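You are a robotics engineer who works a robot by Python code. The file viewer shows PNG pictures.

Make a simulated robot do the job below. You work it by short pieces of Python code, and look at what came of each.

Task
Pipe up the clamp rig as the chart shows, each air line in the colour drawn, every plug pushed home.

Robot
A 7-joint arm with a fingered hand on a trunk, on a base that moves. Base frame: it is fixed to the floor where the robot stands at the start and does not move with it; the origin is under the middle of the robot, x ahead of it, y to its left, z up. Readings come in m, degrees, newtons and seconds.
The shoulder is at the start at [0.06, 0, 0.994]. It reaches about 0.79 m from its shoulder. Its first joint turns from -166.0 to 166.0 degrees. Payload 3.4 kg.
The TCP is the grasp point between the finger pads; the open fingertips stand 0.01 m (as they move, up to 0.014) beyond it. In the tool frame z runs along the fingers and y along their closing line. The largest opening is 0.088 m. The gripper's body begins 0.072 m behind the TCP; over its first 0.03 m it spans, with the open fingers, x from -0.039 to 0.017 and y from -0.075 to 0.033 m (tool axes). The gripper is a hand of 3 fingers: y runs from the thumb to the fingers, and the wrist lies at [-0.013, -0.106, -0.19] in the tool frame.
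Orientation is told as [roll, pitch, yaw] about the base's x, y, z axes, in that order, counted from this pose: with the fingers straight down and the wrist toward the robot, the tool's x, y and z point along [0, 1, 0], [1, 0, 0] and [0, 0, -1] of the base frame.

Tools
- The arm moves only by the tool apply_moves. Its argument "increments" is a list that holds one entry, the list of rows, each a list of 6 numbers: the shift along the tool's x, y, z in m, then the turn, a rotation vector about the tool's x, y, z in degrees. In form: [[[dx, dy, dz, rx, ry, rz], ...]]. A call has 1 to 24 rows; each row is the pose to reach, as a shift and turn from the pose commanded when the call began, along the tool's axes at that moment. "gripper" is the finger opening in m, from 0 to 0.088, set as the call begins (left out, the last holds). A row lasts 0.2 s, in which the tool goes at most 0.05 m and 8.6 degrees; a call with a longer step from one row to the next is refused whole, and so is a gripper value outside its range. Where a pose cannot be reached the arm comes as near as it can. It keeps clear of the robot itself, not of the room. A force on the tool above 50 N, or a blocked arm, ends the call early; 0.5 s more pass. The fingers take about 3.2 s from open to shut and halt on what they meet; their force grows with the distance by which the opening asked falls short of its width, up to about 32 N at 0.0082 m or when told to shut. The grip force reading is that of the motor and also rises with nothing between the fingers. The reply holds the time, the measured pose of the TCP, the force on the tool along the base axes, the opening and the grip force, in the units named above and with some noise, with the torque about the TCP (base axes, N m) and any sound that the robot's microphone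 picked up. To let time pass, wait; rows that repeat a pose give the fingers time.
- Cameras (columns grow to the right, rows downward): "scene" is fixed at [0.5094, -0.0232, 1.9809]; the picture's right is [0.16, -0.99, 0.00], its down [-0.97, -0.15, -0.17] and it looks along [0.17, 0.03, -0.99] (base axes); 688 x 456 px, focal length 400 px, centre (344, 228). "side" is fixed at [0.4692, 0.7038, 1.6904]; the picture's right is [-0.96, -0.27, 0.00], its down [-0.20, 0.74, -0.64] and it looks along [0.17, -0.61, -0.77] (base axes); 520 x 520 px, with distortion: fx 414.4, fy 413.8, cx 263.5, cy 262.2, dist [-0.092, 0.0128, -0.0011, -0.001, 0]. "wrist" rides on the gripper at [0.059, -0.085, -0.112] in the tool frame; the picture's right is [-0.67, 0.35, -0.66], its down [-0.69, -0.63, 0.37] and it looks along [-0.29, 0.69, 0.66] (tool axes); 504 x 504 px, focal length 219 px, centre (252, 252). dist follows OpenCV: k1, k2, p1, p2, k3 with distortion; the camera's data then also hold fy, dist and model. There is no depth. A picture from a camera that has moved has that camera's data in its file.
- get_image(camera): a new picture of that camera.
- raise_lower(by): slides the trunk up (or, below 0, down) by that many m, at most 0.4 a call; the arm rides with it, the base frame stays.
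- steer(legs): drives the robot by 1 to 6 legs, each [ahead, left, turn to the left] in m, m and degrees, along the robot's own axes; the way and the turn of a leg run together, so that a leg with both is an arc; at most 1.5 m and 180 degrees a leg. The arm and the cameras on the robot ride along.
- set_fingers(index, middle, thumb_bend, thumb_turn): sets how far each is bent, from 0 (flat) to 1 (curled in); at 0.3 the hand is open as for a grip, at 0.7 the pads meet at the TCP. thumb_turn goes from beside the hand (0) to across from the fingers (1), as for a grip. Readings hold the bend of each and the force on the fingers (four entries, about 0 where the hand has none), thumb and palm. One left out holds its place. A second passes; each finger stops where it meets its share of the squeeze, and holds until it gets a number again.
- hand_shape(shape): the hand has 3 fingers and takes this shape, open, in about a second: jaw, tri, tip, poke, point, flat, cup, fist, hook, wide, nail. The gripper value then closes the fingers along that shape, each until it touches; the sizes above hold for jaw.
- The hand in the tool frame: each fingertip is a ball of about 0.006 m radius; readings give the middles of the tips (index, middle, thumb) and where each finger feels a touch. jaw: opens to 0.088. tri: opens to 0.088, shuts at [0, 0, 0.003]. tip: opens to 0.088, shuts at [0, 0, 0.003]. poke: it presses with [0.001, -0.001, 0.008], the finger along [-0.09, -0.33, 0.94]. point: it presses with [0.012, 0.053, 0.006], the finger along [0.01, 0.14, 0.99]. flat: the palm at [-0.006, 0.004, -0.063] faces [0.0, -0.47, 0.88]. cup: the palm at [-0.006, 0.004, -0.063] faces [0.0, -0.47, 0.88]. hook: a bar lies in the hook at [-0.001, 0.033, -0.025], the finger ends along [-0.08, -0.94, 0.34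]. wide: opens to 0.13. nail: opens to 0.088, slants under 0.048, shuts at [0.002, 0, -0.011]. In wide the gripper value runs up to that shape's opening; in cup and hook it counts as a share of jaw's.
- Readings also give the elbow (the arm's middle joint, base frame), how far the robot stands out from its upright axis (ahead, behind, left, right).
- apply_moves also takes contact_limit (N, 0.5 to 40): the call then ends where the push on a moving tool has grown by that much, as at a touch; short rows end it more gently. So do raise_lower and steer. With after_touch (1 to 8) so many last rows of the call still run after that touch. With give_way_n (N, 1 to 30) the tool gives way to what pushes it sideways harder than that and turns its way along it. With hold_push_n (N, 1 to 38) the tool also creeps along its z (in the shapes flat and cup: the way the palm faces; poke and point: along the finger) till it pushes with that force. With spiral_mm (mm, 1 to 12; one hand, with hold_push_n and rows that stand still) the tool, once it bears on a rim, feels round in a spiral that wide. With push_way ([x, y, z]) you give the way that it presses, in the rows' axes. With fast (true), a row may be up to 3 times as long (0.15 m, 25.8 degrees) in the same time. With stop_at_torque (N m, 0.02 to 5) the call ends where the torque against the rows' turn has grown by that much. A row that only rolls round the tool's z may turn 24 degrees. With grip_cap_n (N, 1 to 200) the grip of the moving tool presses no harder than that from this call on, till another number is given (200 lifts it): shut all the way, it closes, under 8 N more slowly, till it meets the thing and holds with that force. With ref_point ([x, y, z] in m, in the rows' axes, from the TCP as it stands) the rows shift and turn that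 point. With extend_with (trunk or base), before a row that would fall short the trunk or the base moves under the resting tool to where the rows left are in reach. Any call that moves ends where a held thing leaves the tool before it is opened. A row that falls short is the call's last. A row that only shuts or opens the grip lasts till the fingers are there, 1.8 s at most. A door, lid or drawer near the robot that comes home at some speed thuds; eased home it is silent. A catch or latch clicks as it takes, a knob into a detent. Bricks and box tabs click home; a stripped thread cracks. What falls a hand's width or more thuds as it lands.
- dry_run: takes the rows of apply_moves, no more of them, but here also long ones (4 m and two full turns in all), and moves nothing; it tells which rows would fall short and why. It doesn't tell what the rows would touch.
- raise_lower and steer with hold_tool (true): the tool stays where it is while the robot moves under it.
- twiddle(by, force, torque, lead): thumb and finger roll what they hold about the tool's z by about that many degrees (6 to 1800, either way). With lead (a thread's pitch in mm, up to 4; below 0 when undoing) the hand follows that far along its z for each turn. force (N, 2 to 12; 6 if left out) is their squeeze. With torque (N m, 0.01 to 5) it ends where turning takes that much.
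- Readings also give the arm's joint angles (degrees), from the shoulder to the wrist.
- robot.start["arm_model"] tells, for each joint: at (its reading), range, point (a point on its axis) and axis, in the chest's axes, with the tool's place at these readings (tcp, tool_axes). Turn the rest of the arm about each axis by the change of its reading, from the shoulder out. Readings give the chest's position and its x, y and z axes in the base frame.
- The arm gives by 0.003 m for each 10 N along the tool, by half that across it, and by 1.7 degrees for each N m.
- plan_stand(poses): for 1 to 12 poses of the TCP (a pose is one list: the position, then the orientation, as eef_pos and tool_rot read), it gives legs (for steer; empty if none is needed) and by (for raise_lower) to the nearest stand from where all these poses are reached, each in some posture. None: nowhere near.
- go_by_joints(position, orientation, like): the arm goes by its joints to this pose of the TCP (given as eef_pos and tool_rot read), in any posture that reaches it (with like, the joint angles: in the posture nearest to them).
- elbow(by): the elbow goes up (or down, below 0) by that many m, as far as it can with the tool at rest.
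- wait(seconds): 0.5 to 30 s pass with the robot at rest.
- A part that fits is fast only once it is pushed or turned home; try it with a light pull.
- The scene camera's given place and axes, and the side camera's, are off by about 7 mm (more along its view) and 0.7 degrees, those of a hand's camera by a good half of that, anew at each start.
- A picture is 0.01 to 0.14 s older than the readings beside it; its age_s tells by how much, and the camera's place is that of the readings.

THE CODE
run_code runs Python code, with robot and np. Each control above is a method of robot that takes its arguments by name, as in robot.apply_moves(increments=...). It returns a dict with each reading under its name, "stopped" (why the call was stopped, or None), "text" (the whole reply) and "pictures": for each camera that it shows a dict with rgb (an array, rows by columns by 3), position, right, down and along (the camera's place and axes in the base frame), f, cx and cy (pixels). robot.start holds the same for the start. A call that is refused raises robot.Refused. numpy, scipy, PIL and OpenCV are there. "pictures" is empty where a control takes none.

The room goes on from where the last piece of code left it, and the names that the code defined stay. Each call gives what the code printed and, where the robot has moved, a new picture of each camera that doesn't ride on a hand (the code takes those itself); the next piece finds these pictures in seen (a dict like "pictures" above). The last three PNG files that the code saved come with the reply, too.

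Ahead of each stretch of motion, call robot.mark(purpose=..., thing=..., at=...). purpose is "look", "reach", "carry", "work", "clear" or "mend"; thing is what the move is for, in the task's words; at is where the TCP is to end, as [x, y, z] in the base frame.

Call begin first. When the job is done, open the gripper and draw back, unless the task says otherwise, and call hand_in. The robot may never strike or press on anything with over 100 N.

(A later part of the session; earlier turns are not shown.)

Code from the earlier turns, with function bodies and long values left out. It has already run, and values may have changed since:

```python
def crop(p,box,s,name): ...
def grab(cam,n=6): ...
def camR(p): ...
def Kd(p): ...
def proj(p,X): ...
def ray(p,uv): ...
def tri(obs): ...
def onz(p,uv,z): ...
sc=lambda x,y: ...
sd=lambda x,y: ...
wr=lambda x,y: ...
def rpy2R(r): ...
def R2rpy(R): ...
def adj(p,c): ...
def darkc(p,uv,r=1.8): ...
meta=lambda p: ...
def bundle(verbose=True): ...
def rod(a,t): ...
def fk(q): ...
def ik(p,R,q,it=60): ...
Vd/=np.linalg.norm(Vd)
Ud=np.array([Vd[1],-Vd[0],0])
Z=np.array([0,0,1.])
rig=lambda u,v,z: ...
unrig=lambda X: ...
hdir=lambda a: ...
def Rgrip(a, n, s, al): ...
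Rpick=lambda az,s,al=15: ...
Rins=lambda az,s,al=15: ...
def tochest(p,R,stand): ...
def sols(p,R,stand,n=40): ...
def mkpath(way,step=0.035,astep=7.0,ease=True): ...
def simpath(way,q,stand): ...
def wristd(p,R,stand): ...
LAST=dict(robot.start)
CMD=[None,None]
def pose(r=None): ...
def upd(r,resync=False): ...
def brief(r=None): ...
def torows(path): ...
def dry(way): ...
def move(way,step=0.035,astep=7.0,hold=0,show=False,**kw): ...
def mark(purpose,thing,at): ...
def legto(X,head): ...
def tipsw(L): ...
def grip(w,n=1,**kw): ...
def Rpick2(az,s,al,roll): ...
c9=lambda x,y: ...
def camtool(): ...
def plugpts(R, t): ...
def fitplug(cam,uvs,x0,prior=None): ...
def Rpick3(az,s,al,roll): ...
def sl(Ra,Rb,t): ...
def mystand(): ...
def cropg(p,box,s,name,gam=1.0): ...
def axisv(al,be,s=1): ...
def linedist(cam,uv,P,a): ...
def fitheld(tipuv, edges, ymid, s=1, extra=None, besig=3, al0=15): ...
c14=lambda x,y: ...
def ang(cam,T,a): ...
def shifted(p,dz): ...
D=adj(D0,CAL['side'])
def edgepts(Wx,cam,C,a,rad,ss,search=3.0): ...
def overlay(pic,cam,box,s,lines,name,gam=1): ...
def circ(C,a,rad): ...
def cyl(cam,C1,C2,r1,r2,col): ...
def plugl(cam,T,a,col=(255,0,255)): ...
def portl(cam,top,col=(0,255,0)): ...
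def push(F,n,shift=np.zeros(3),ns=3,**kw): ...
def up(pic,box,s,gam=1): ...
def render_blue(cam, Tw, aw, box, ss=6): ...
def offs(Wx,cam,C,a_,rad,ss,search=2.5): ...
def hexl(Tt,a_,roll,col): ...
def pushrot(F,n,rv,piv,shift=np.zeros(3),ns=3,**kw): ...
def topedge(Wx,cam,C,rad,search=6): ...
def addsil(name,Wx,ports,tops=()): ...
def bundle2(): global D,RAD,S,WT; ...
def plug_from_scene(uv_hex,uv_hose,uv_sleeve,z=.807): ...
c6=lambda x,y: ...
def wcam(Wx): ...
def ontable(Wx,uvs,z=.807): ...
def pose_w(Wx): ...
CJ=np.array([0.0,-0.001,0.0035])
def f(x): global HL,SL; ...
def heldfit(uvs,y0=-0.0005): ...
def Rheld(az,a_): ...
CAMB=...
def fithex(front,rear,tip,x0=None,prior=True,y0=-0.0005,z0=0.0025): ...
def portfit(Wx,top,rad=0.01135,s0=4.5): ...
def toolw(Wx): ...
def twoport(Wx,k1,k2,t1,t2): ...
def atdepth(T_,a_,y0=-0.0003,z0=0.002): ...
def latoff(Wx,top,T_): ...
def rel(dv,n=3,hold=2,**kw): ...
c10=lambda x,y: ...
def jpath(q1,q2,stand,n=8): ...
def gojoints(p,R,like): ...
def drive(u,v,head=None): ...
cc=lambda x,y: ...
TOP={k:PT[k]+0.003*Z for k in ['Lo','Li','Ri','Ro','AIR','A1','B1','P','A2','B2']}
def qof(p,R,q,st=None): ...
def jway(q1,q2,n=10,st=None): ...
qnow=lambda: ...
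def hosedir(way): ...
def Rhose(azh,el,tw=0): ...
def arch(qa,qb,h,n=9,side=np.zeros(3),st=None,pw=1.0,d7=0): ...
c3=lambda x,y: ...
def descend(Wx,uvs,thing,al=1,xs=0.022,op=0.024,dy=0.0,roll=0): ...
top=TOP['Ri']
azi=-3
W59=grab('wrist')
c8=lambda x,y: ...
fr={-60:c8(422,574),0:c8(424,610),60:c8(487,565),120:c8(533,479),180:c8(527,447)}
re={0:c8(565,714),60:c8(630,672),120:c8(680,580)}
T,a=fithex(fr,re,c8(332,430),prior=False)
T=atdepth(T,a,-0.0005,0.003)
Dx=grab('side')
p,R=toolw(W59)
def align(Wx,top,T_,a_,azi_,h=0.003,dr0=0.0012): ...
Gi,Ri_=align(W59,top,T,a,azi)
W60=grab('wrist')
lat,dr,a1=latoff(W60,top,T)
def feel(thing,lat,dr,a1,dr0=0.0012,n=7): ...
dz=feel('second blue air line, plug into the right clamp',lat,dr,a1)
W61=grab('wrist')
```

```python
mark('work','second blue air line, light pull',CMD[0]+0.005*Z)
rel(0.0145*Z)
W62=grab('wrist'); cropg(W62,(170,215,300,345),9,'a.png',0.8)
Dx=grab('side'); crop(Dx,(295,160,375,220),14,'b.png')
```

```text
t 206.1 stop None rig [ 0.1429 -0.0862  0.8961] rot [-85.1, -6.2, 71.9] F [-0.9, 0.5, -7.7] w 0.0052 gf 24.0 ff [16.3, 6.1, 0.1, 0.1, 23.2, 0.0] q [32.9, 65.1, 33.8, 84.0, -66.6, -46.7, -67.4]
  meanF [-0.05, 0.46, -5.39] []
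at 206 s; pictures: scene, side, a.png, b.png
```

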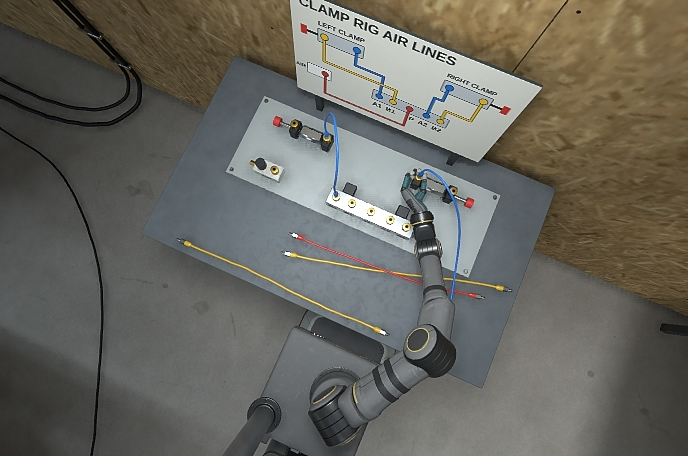

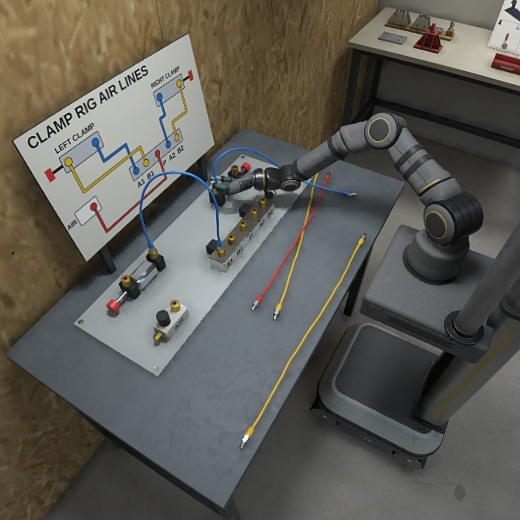

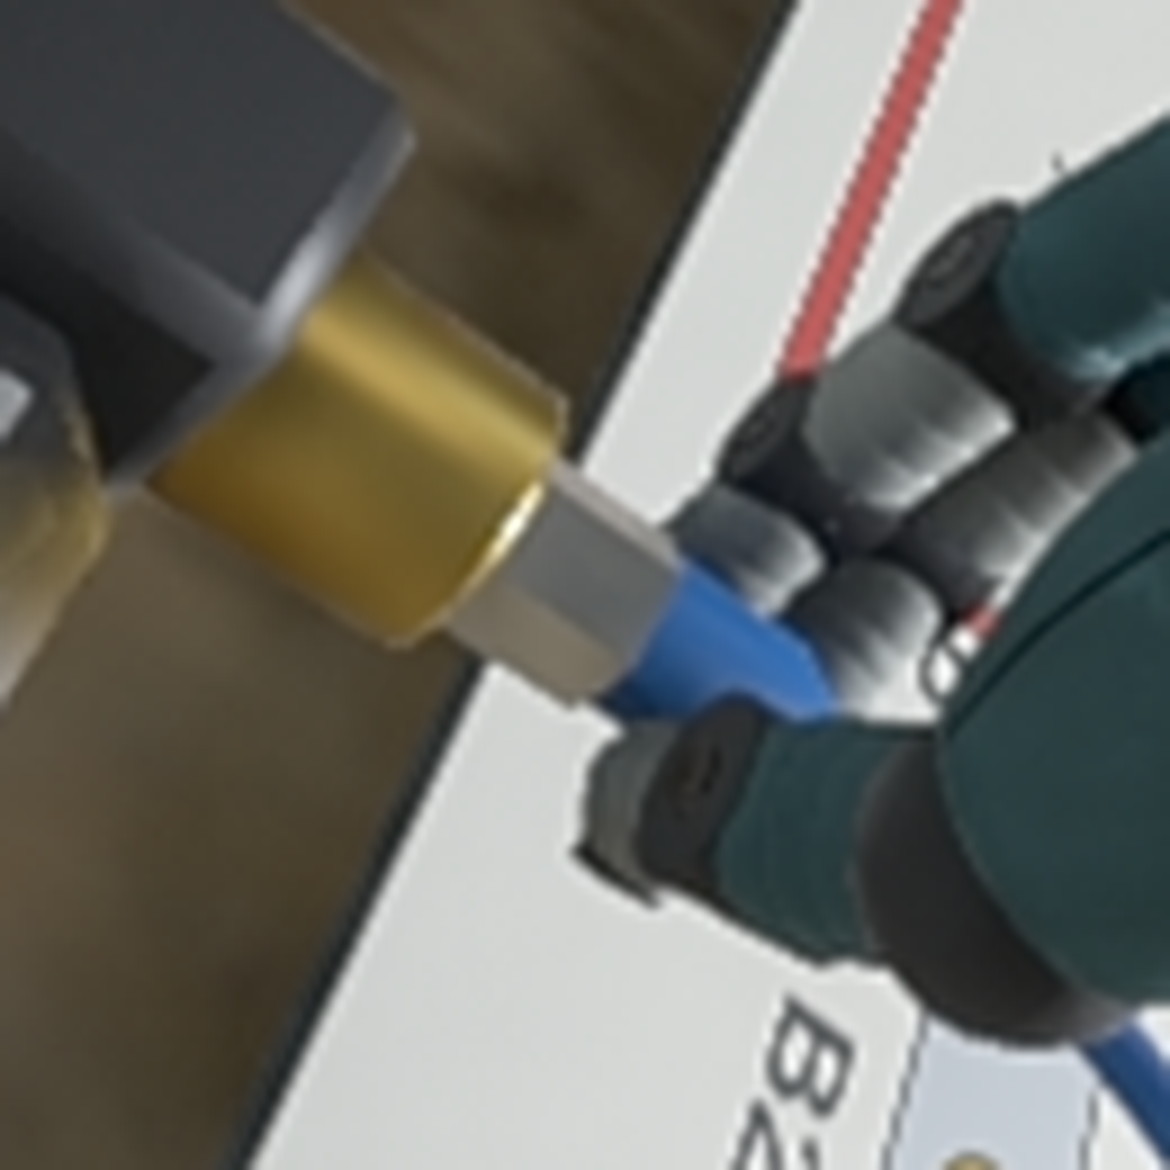

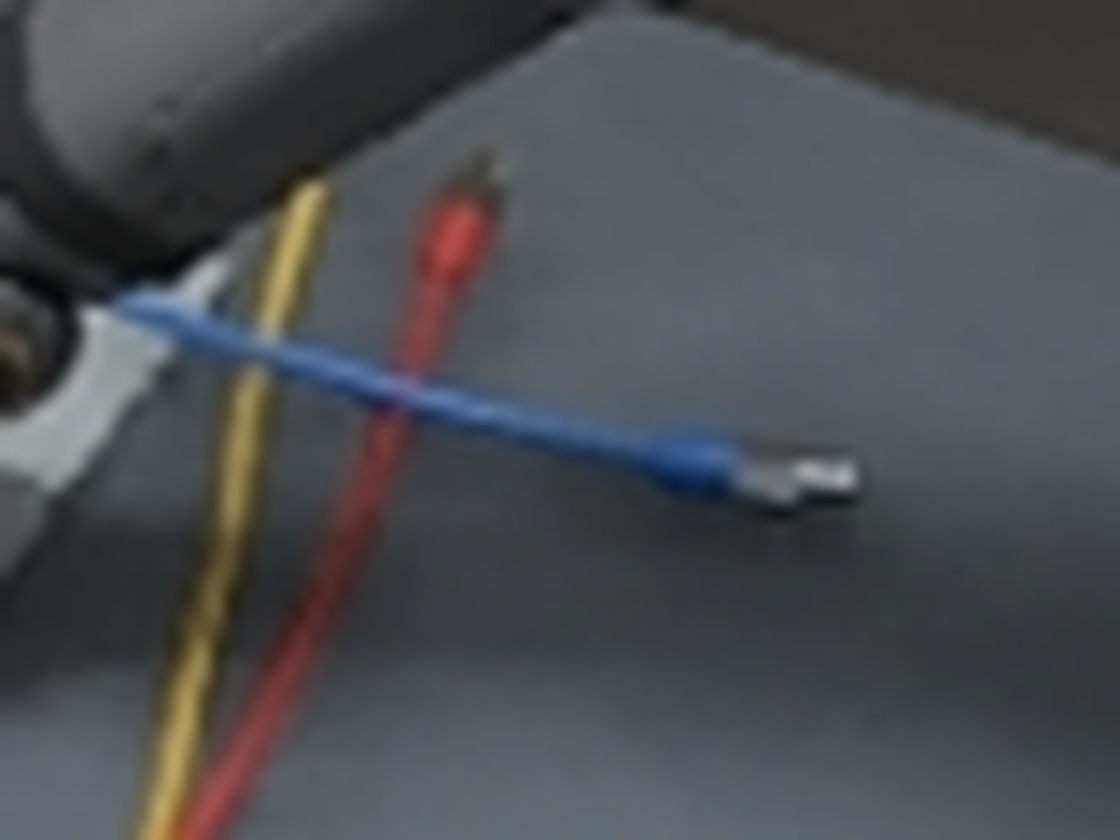

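```python
cd=lambda x,y:(295+x/14,160+y/14)
pts=[onz(D,cd(*u),0.807) for u in [(858,478),(770,472),(705,462),(600,445)]]
print([unrig(x).round(4) for x in pts])
d=unrig(pts[0])-unrig(pts[2]); az=np.degrees(np.arctan2(d[1],d[0])); sh=pts[1]+0.007*hdir(az); print(az)
CMD[0]=pose()[0]+0.002*Z
p,R=CMD
Rg=Rpick2(az,1,1,0); G=sh-.022*hdir(az)-Rg@CJ; G[2]=0.8115; H=G+0.035*Z
print(R2rpy(Rg),unrig(G))
st=mystand()
for seed in ([60,30,40,100,0,70,-160],[60,30,40,100,-150,-70,-30],[30,30,10,100,-160,-70,0]):
    q,e=qof(H,Rg,seed); print(q.round(),e)
B=p-0.035*hdir(azi)+0.03*Z
way=[(B,R),(rig(0.05,-0.09,0.985),sl(R,Rg,0.15)),(rig(-0.07,-0.16,0.985),sl(R,Rg,0.6)),(H+np.array([0,0,0.06])+0.03*Vd+0.02*Ud,sl(R,Rg,0.95)),(H,Rg)]
hosedir(way)
for p_,R_ in way: print('cam',unrig(p_+R_@CAMB.mean(0)).round(3))
q,mm,ee,qs=simpath([tuple(CMD)]+way,qnow(),mystand()); print(qs.round(),mm,ee); print(dry(way)['text'])
```

```text
[array([-0.2169, -0.336 ,  0.807 ]), array([-0.1987, -0.3277,  0.807 ]), array([-0.1845, -0.3235,  0.807 ]), array([-0.1613, -0.3168,  0.807 ])]
-158.88851081938833
[ 1.      0.     96.4363] [-0.185  -0.3214  0.8115]
[  59.   48.   28.   83.   -0.   85. -143.] 1.806536146325961e-05
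[  40.   44.    1.   83. -164.  -86.   25.] 6.296925403350766e-05
[  37.   44.   -3.   83. -161.  -87.   23.] 7.12016157053935e-05
[ 0.108 -0.084  0.928] hose az -57.0 el 82.0 camz 0.846
[ 0.05  -0.09   0.985] hose az -10.0 el 73.0 camz 0.94
[-0.07  -0.16   0.985] hose az 12.0 el 34.0 camz 1.039
[-0.165 -0.291  0.907] hose az 20.0 el 3.0 camz 1.006
[-0.185 -0.321  0.846] hose az 21.0 el -1.0 camz 0.95
cam [-0.024 -0.166  0.865]
cam [-0.087 -0.183  0.956]
cam [-0.172 -0.273  1.055]
cam [-0.199 -0.404  1.026]
cam [-0.207 -0.433  0.97 ]
[[  38.   57.   36.   96.  -62.  -48.  -72.]
 [  42.   46.   38.  105.  -65.  -44.  -64.]
 [  46.   36.   40.  110.  -71.  -41.  -51.]
 [  48.   30.   40.  112.  -80.  -40.  -38.]
 [  50.   26.   40.  113.  -90.  -40.  -26.]
 [  50.   22.   38.  113. -100.  -42.  -14.]
 [  50.   20.   35.  112. -109.  -45.   -3.]
 [  49.   18.   33.  110. -118.  -50.    7.]
 [  49.   17.   31.  108. -125.  -54.   14.]
 [  48.   17.   29.  106. -132.  -60.   21.]
 [  48.   17.   27.  103. -138.  -65.   26.]
 [  48.   19.   25.  101. -143.  -70.   29.]
 [  49.   21.   23.   98. -148.  -75.   31.]
 [  49.   25.   21.   94. -154.  -80.   31.]
 [  49.   29.   19.   91. -159.  -83.   32.]
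 [  48.   34.   17.   87. -164.  -87.   32.]
 [  43.   38.    7.   85. -164.  -88.   28.]
 [  40.   44.    2.   83. -164.  -86.   25.]] 0.0 0.0001747365442513507
every row is in reach
fingertips at the last pose, as now bent (base frame): [[0.482, -0.322, 0.844], [0.494, -0.32, 0.845], [0.49, -0.34, 0.846]]
at 206 s; pictures: scene, side
```

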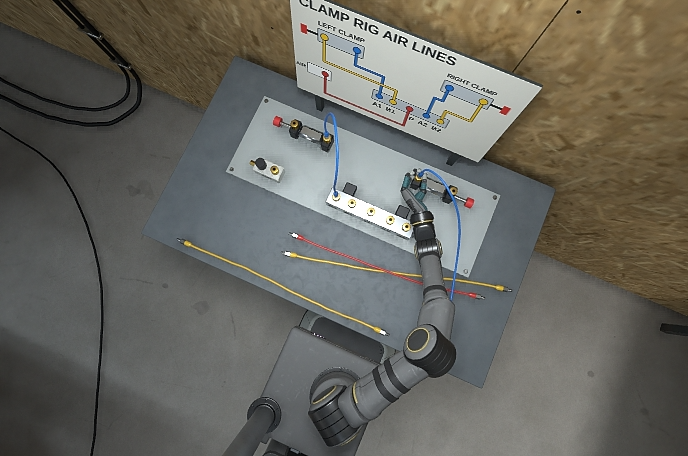

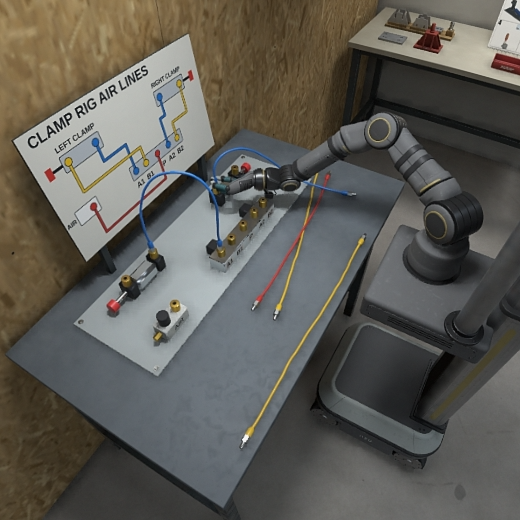

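```python
mark('clear','second blue air line, plug in the right clamp',B)
grip(0.032,1,grip_cap_n=10)
mark('reach','second blue air line, plug for A2',H)
move(way,hold=1)
W63=grab('wrist'); cropg(W63,(150,230,280,360),9,'a.png',0.8)
```

```text
t 207.8 stop None rig [ 0.1427 -0.0878  0.8983] rot [-85.3, -6.1, 72.0] F [-1.0, -0.3, -0.5] w 0.0343 gf 0.0 ff [0.0, 0.2, 0.1, 0.0, 0.0, 0.0] q [32.9, 65.1, 33.8, 84.0, -66.6, -46.9, -67.5]
  tips [[0.0052, 0.0216, 0.0021], [-0.0091, 0.0224, 0.0027], [0.0006, -0.0246, 0.0017]] touch None
t 212.3 stop None rig [-0.185  -0.3225  0.8478] rot [1.0, -0.5, 96.9] F [0.7, 0.8, 0.0] w 0.0346 gf 0.1 ff [0.0, 0.0, 0.0, 0.1, 0.1, 0.1] q [32.4, 44.9, -9.0, 82.1, -157.9, -88.6, 20.7]
   off cmd [-0.0004 -0.0011  0.0013] [0.4966 0.0581 0.4637]
at 212 s; pictures: scene, side, a.png
```

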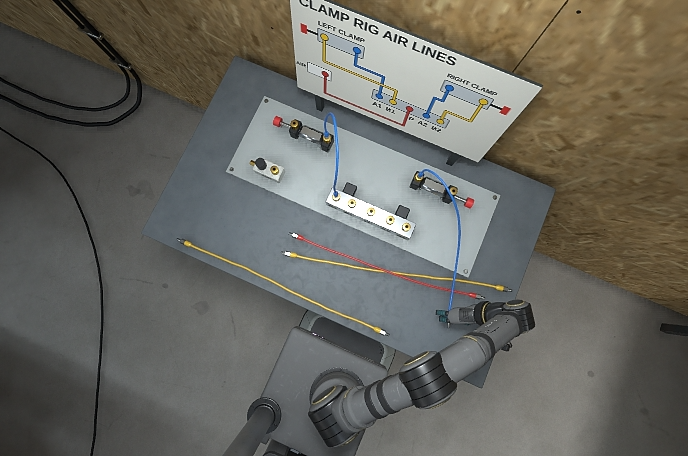

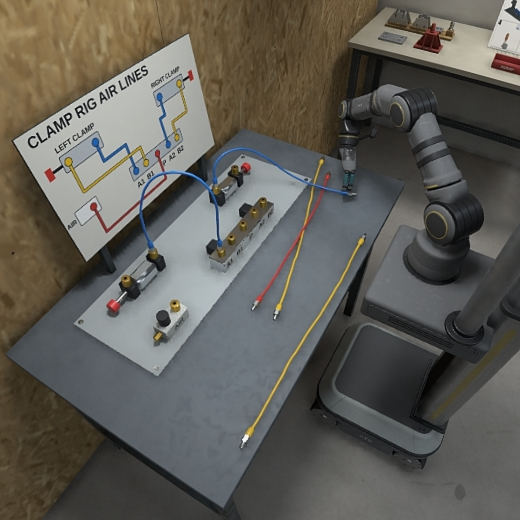

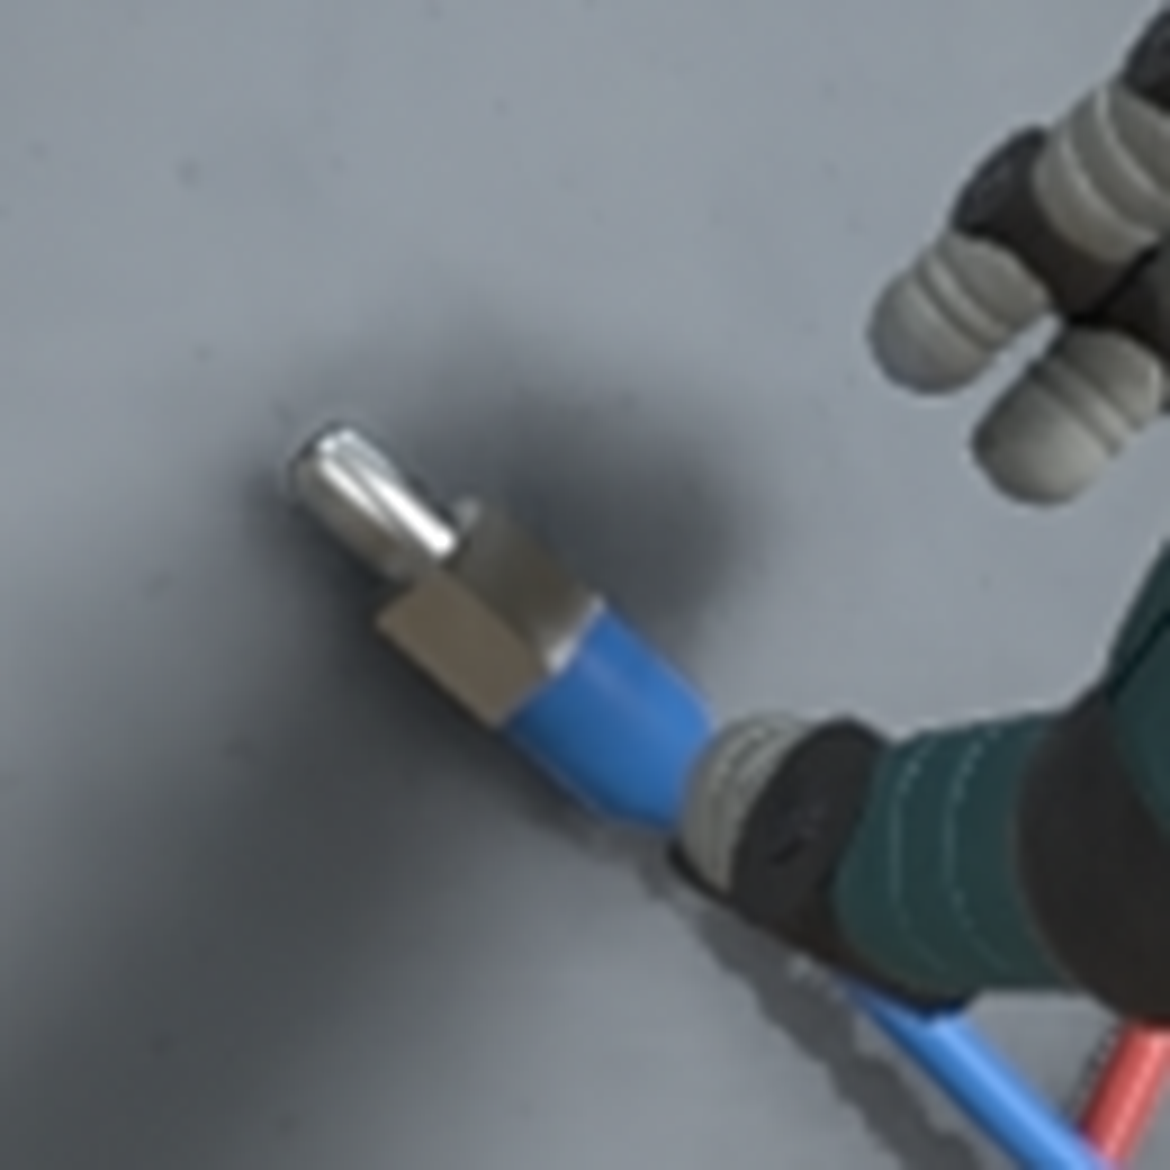

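```python
sh,az=descend(W63,[cc(374,622),cc(438,568),cc(487,502),cc(494,730),cc(558,675),cc(607,603),cc(313,445)],'second blue air line, plug for A2',op=0.026,dy=-0.001)
W64=grab('wrist'); cropg(W64,(170,230,300,360),9,'a.png',0.8)
p,R=toolw(W64); print(R.T@(sh-p))
```

```text
shoulder [ 0.4662 -0.3344  0.807 ] axis [-0.9965 -0.0836 -0.0025] eul [ 177.8264    0.1452 -175.2039] rms 0.5117205921660775
rig [-0.2048 -0.3305  0.807 ] az -160.5286860526125
cmd-meas [ 0.0014  0.0002 -0.001 ]
t 213.9 stop None rig [-0.1828 -0.3228  0.8126] rot [1.0, -0.4, 95.2] F [0.4, 0.8, -0.1] w 0.0274 gf 0.0 ff [0.1, 0.0, 0.1, 0.0, 0.1, 0.0] q [26.4, 50.9, -18.2, 81.4, -150.2, -86.6, 16.3]
   off cmd [0.0013 0.     0.0011] [0.3985 0.0348 0.4039]
t 214.9 stop None rig [-0.1821 -0.3221  0.8105] rot [0.9, -0.4, 95.2] F [0.1, -0.6, 2.4] w 0.0274 gf 0.0 ff [0.0, 1.1, 0.1, 0.0, 1.6, 0.1] q [26.4, 51.1, -18.2, 81.4, -150.1, -86.3, 16.2]
  meanF [-0.16, -0.33, 0.07] touch [None, [-0.0097, 0.0166, 0.0095], [0.0031, -0.0222, 0.0104]] | []
[ 0.0231 -0.0015  0.0036]
at 215 s; pictures: scene, side, a.png
```

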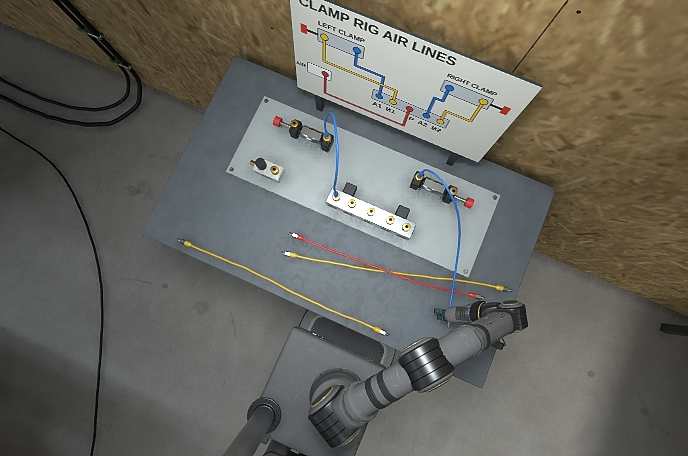

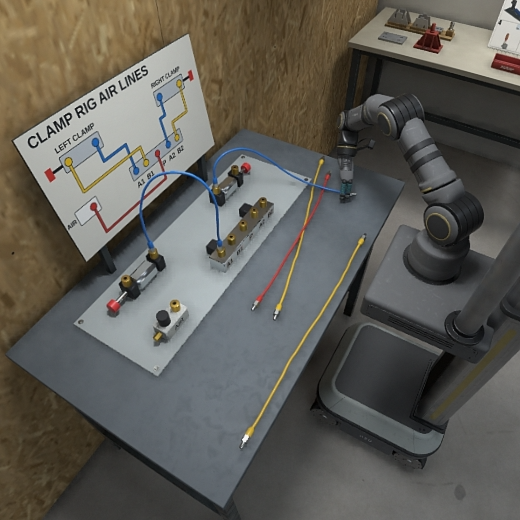

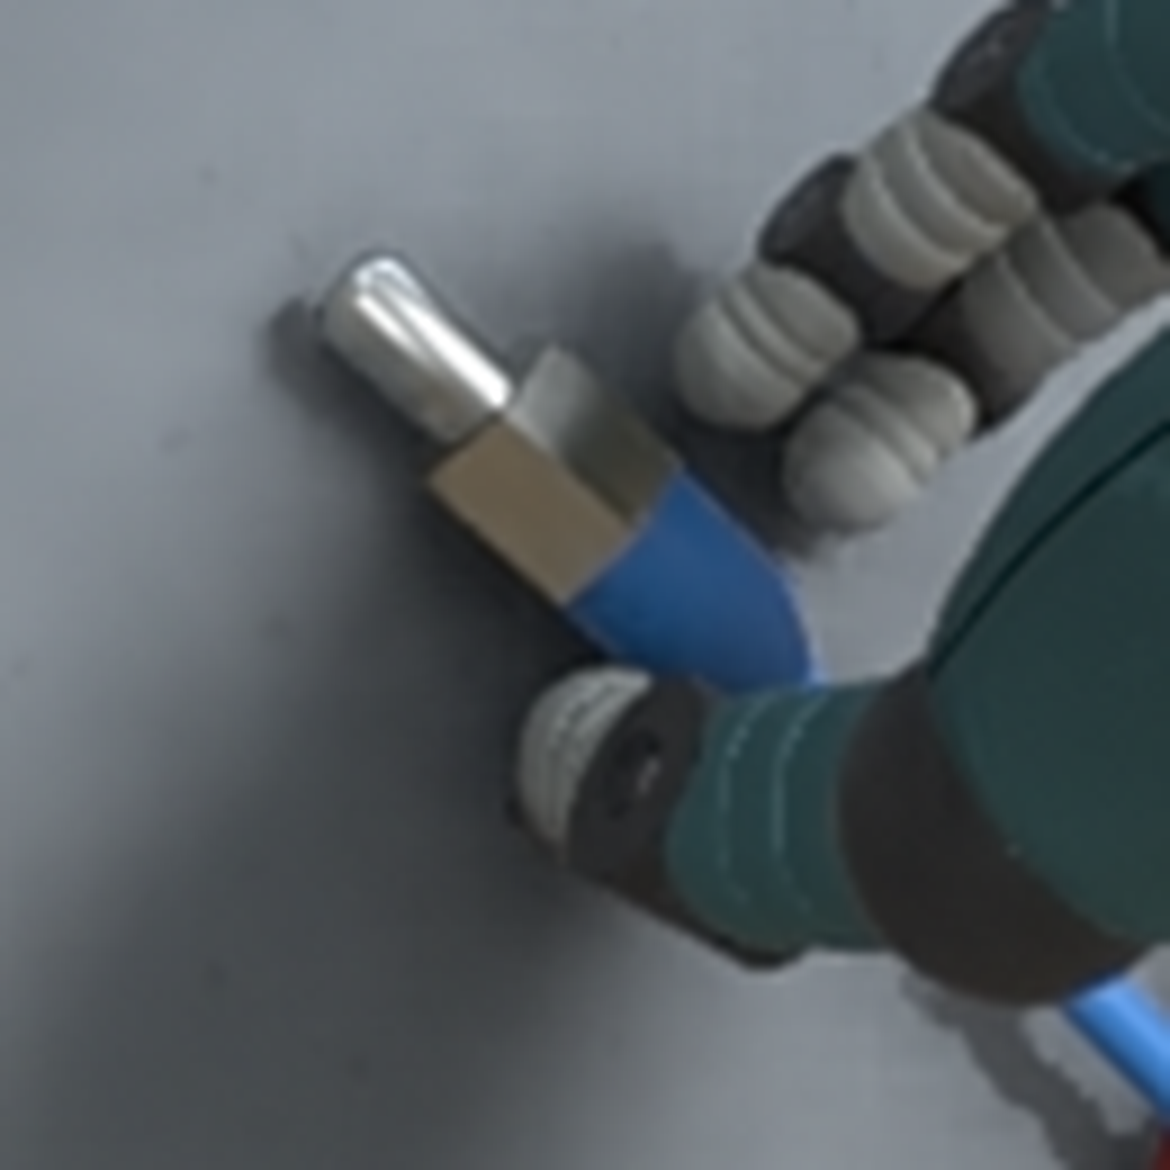

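```python
def closeon(Wx,uvs,dz=-0.0008,xs=0.022):
    s5,a5=ontable(Wx,uvs); p_,R_=toolw(Wx); x_=R_.T@(s5-p_); print('shoulder in tool',x_,R_.T@hdir(a5))
    if not 0.0211<x_[0]<0.0233: return False
    rel(dz*Z,n=1,hold=2,gripper=0.0,grip_cap_n=10); print(LAST['fingertips'],LAST.get('touch')); return True
top=TOP['A2']
if closeon(W64,[c9(428,482),c9(505,416),c9(553,342),c9(560,608),c9(635,535),c9(682,465),c9(350,280)]):
    mark('carry','second blue air line, plug for A2',top+0.05*Z)
    p,R=CMD; move([(p+0.018*Z,R)],step=0.006)
    W65=grab('wrist'); cropg(W65,(170,230,300,360),9,'a.png',0.8); print(LAST['fingertips'],LAST.get('touch'))
```

```text
shoulder [ 0.4683 -0.3334  0.8069] axis [-0.998  -0.0638 -0.0015] eul [ 179.8578    0.0839 -176.3397] rms 0.7074987739464276
rig [-0.203  -0.329   0.8069] az -161.66447996759345
shoulder in tool [ 0.0209 -0.0008  0.0037] [0.9995 0.0282 0.0154]
at 215 s; pictures: none, as the robot has not moved
```

```python
rel(-0.0014*hdir(az)-0.0004*Z,n=1,hold=0)
rel(-0.0004*Z,n=1,hold=2,gripper=0.0,grip_cap_n=10); print(LAST['fingertips'],LAST.get('touch'))
W65=grab('wrist'); cropg(W65,(170,230,300,360),9,'a.png',0.8)
```

```text
t 215.8 stop None rig [-0.1823 -0.322   0.8105] rot [1.0, -0.2, 95.0] F [-0.3, 0.5, 4.7] w 0.0255 gf 0.0 ff [0.1, 0.1, 0.0, 0.0, 4.9, 0.0] q [26.2, 51.1, -18.2, 81.3, -150.1, -86.2, 16.4]
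  meanF None []
t 217.6 stop None rig [-0.1824 -0.3224  0.8097] rot [1.0, -0.1, 95.0] F [0.7, -2.1, 4.4] w 0.0092 gf 10.1 ff [5.2, 2.2, 0.0, 0.1, 12.9, 0.1] q [26.3, 51.2, -18.2, 81.1, -150.1, -86.2, 16.4]
  meanF [-0.44, -1.93, 4.88] []
[[0.0063, 0.0086, 0.0026], [-0.009, 0.0076, 0.0029], [-0.0001, -0.013, 0.0021]] [[0.005, 0.0063, 0.0017], [-0.0074, 0.004, 0.0017], [0.0014, -0.0119, 0.0056]]
at 218 s; pictures: scene, side, a.png
```

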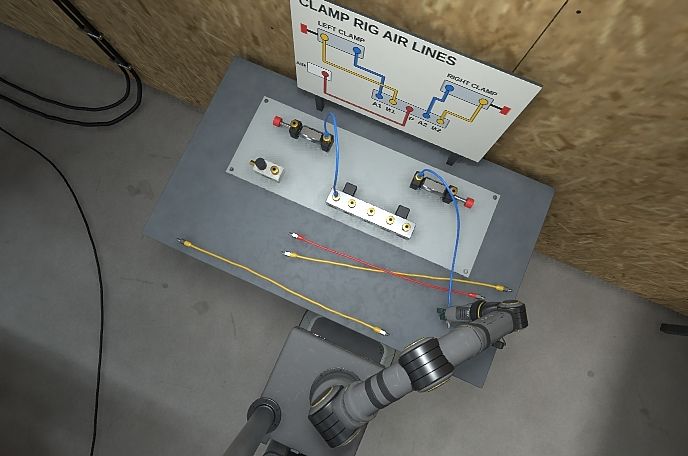

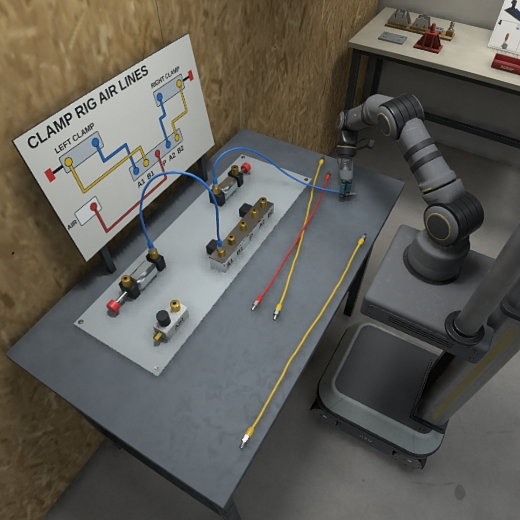

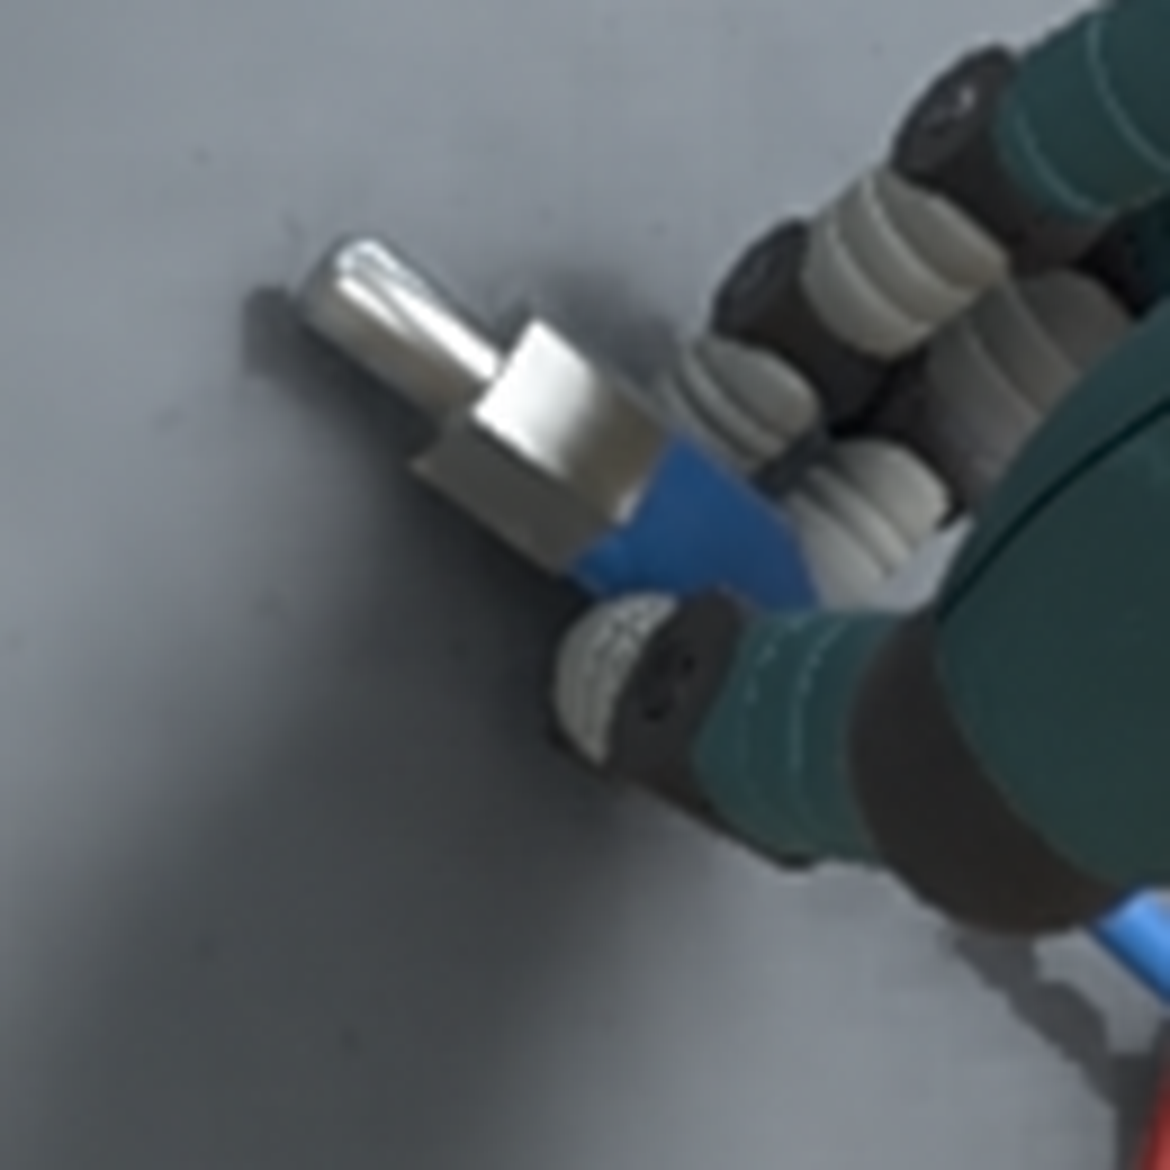

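```python
azi=-15
a=axisv(3,-3); T=np.array([0.036,-0.001,0.003])
Ri_=Rheld(azi,a); Gi=top+0.012*Z-Ri_@T
mark('carry','second blue air line, plug for A2',Gi)
p,R=CMD
move([(p+0.018*Z,R)],step=0.006)
W66=grab('wrist'); cropg(W66,(170,230,300,360),9,'a.png',0.8); print(LAST['fingertips'],LAST.get('touch'))
CMD[0]=pose_w(W66)
way=[(rig(-0.165,-0.28,0.89),sl(R,Ri_,0.12)),(rig(-0.10,-0.16,0.96),sl(R,Ri_,0.55)),(rig(-0.035,-0.075,0.975),sl(R,Ri_,0.9)),(Gi+0.03*Z-0.003*Ud,Ri_),(Gi,Ri_)]
hosedir(way)
q,mm,ee,qs=simpath([tuple(CMD)]+way,qnow(),mystand()); print(qs.round(),mm,ee); print(dry(way)['text'])
```

```text
t 219.2 stop None rig [-0.1808 -0.3209  0.8262] rot [0.9, -0.3, 95.0] F [-0.2, -0.8, -0.4] w 0.0099 gf 9.9 ff [5.7, 3.1, 0.0, 0.0, 8.5, 0.1] q [25.8, 49.2, -18.7, 81.5, -150.4, -88.0, 17.0]
   off cmd [ 0.0019  0.001  -0.0015] [ 0.3074 -0.074   0.2036]
[[0.005, 0.0088, 0.0025], [-0.009, 0.0076, 0.0029], [-0.0001, -0.013, 0.0021]] [[0.0044, 0.0054, 0.0022], [-0.0071, 0.0046, 0.0021], [0.0, -0.0092, 0.0031]]
[-0.165 -0.28   0.89 ] hose az 16.0 el 9.0 camz 0.986
[-0.1  -0.16  0.96] hose az 5.0 el 47.0 camz 0.987
[-0.035 -0.075  0.975] hose az -14.0 el 78.0 camz 0.92
[-0.011 -0.059  0.948] hose az -60.0 el 86.0 camz 0.868
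[-0.008 -0.059  0.918] hose az -60.0 el 86.0 camz 0.838
[[  24.   39.  -18.   90. -148.  -85.   17.]
 [  23.   31.  -18.   97. -145.  -82.   17.]
 [  22.   25.  -17.  102. -141.  -78.   16.]
 [  21.   19.  -16.  108. -137.  -73.   14.]
 [  20.   14.  -14.  113. -132.  -69.   12.]
 [  20.   10.  -13.  118. -126.  -64.    9.]
 [  19.    7.  -12.  123. -120.  -59.    4.]
 [  18.    4.  -10.  127. -111.  -54.   -2.]
 [  17.    3.   -8.  132. -101.  -50.  -11.]
 [  15.    2.   -6.  135.  -88.  -48.  -21.]
 [  13.    3.   -4.  138.  -74.  -47.  -34.]
 [  11.    5.   -2.  140.  -59.  -48.  -46.]
 [   8.    8.    0.  140.  -45.  -52.  -59.]
 [   6.   13.    2.  139.  -34.  -58.  -69.]
 [   4.   24.    4.  135.  -24.  -68.  -78.]
 [   3.   35.    4.  131.  -22.  -76.  -83.]] 6.969122697381607 0.000164973010404024
every row is in reach
fingertips at the last pose, as now bent (base frame): [[0.732, -0.116, 0.914], [0.732, -0.118, 0.928], [0.72, -0.135, 0.917]]
at 219 s; pictures: scene, side, a.png
```

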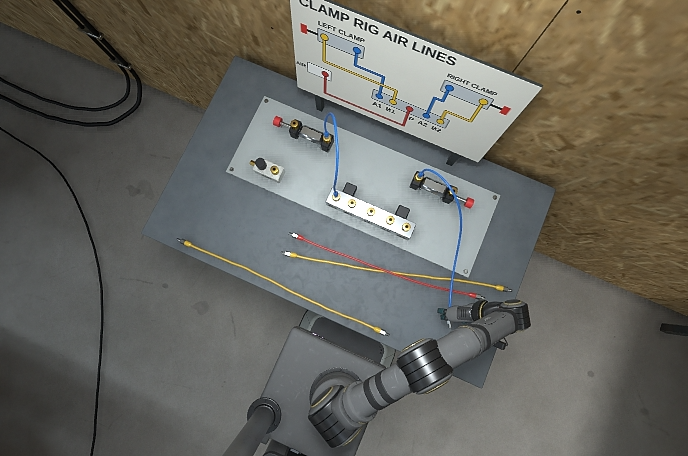

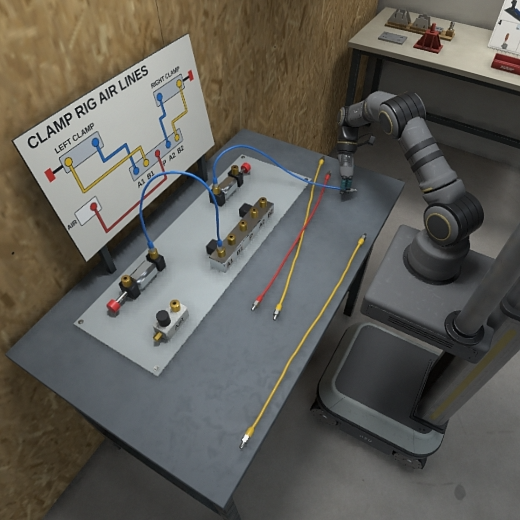

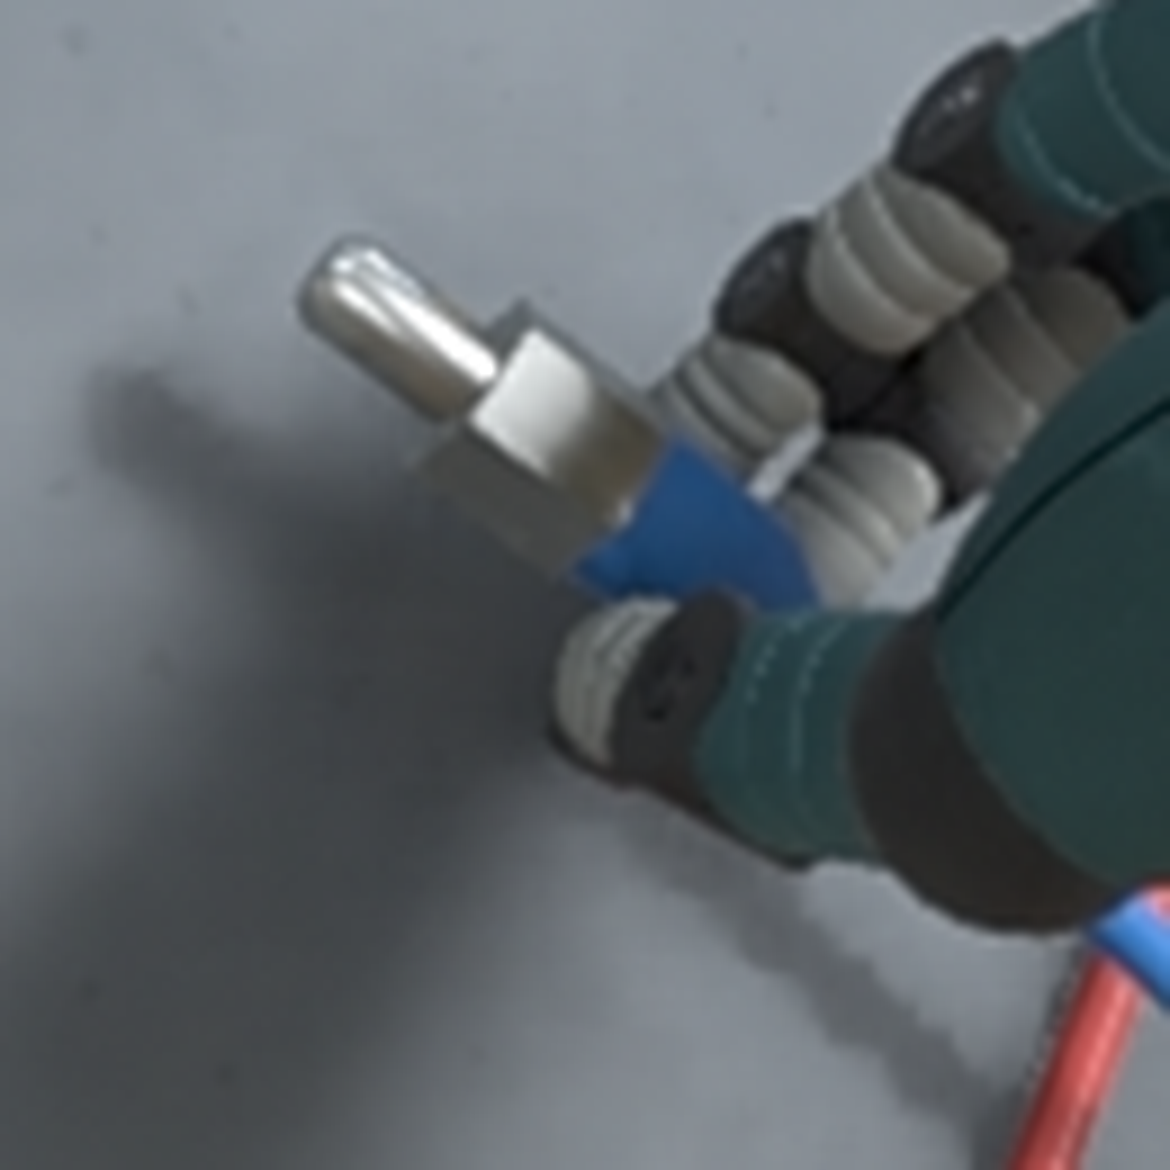

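```python
way=[(rig(-0.175,-0.27,0.89),Rhose(24,10,-5)),(rig(-0.12,-0.14,0.97),Rhose(35,42,-30)),(rig(-0.04,-0.065,0.98),Rhose(55,70,-65)),(Gi+0.03*Z-0.003*Ud,Ri_),(Gi,Ri_)]
hosedir(way)
q,mm,ee,qs=simpath([tuple(CMD)]+way,qnow(),mystand()); print(qs.round(),mm,ee); r=dry(way); print(r['text'])
if r['text'].startswith('every row') and mm>2:
    move(way,step=0.03,astep=6,grip_cap_n=15)
    W67=grab('wrist'); cropg(W67,(170,215,300,345),9,'a.png',0.8); print(LAST['fingertips'],LAST.get('touch'))
```

```text
[-0.175 -0.27   0.89 ] hose az 24.0 el 10.0 camz 0.989
[-0.12 -0.14  0.97] hose az 35.0 el 42.0 camz 1.022
[-0.04  -0.065  0.98 ] hose az 55.0 el 70.0 camz 0.952
[-0.011 -0.059  0.948] hose az -60.0 el 86.0 camz 0.868
[-0.008 -0.059  0.918] hose az -60.0 el 86.0 camz 0.838
[[  23.   37.  -18.   93. -150.  -84.   14.]
 [  21.   28.  -17.  100. -149.  -81.   12.]
 [  19.   20.  -16.  107. -146.  -75.   11.]
 [  17.   13.  -15.  113. -144.  -70.   10.]
 [  15.    7.  -14.  119. -140.  -65.    8.]
 [  14.    2.  -12.  123. -136.  -59.    6.]
 [  12.   -2.  -10.  127. -131.  -53.    2.]
 [  10.   -4.   -9.  131. -123.  -46.   -5.]
 [   8.   -5.   -8.  135. -111.  -40.  -15.]
 [   5.   -4.   -6.  137.  -94.  -36.  -28.]
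 [   3.   -2.   -5.  138.  -74.  -34.  -46.]
 [   1.    2.   -3.  139.  -54.  -37.  -64.]
 [  -0.    6.   -2.  139.  -39.  -43.  -78.]
 [  -1.   11.   -1.  138.  -33.  -51.  -79.]
 [  -1.   17.   -1.  137.  -28.  -59.  -79.]
 [  -0.   24.    0.  135.  -23.  -68.  -80.]
 [  -0.   35.    1.  131.  -21.  -76.  -81.]] 7.65519623580002 0.00015629778330020932
every row is in reach
fingertips at the last pose, as now bent (base frame): [[0.732, -0.116, 0.914], [0.732, -0.118, 0.928], [0.72, -0.135, 0.917]]
t 223.9 stop None rig [-0.009  -0.0592  0.9178] rot [-87.0, -3.4, 60.3] F [0.5, -0.4, -1.3] w 0.0069 gf 13.8 ff [8.9, 4.0, 0.1, 0.0, 13.7, 0.1] q [-0.2, 34.7, 0.2, 131.4, -22.2, -76.6, -80.4]
   off cmd [-0.0012 -0.0002 -0.0003] [ 0.3472 -0.1986  0.1324]
[[0.0061, 0.0091, 0.0035], [-0.009, 0.0076, 0.0029], [-0.0003, -0.0122, 0.0018]] [[0.0062, 0.0055, 0.0021], [-0.0086, 0.0043, 0.0032], [0.0008, -0.0087, 0.003]]
at 224 s; pictures: scene, side, a.png
```

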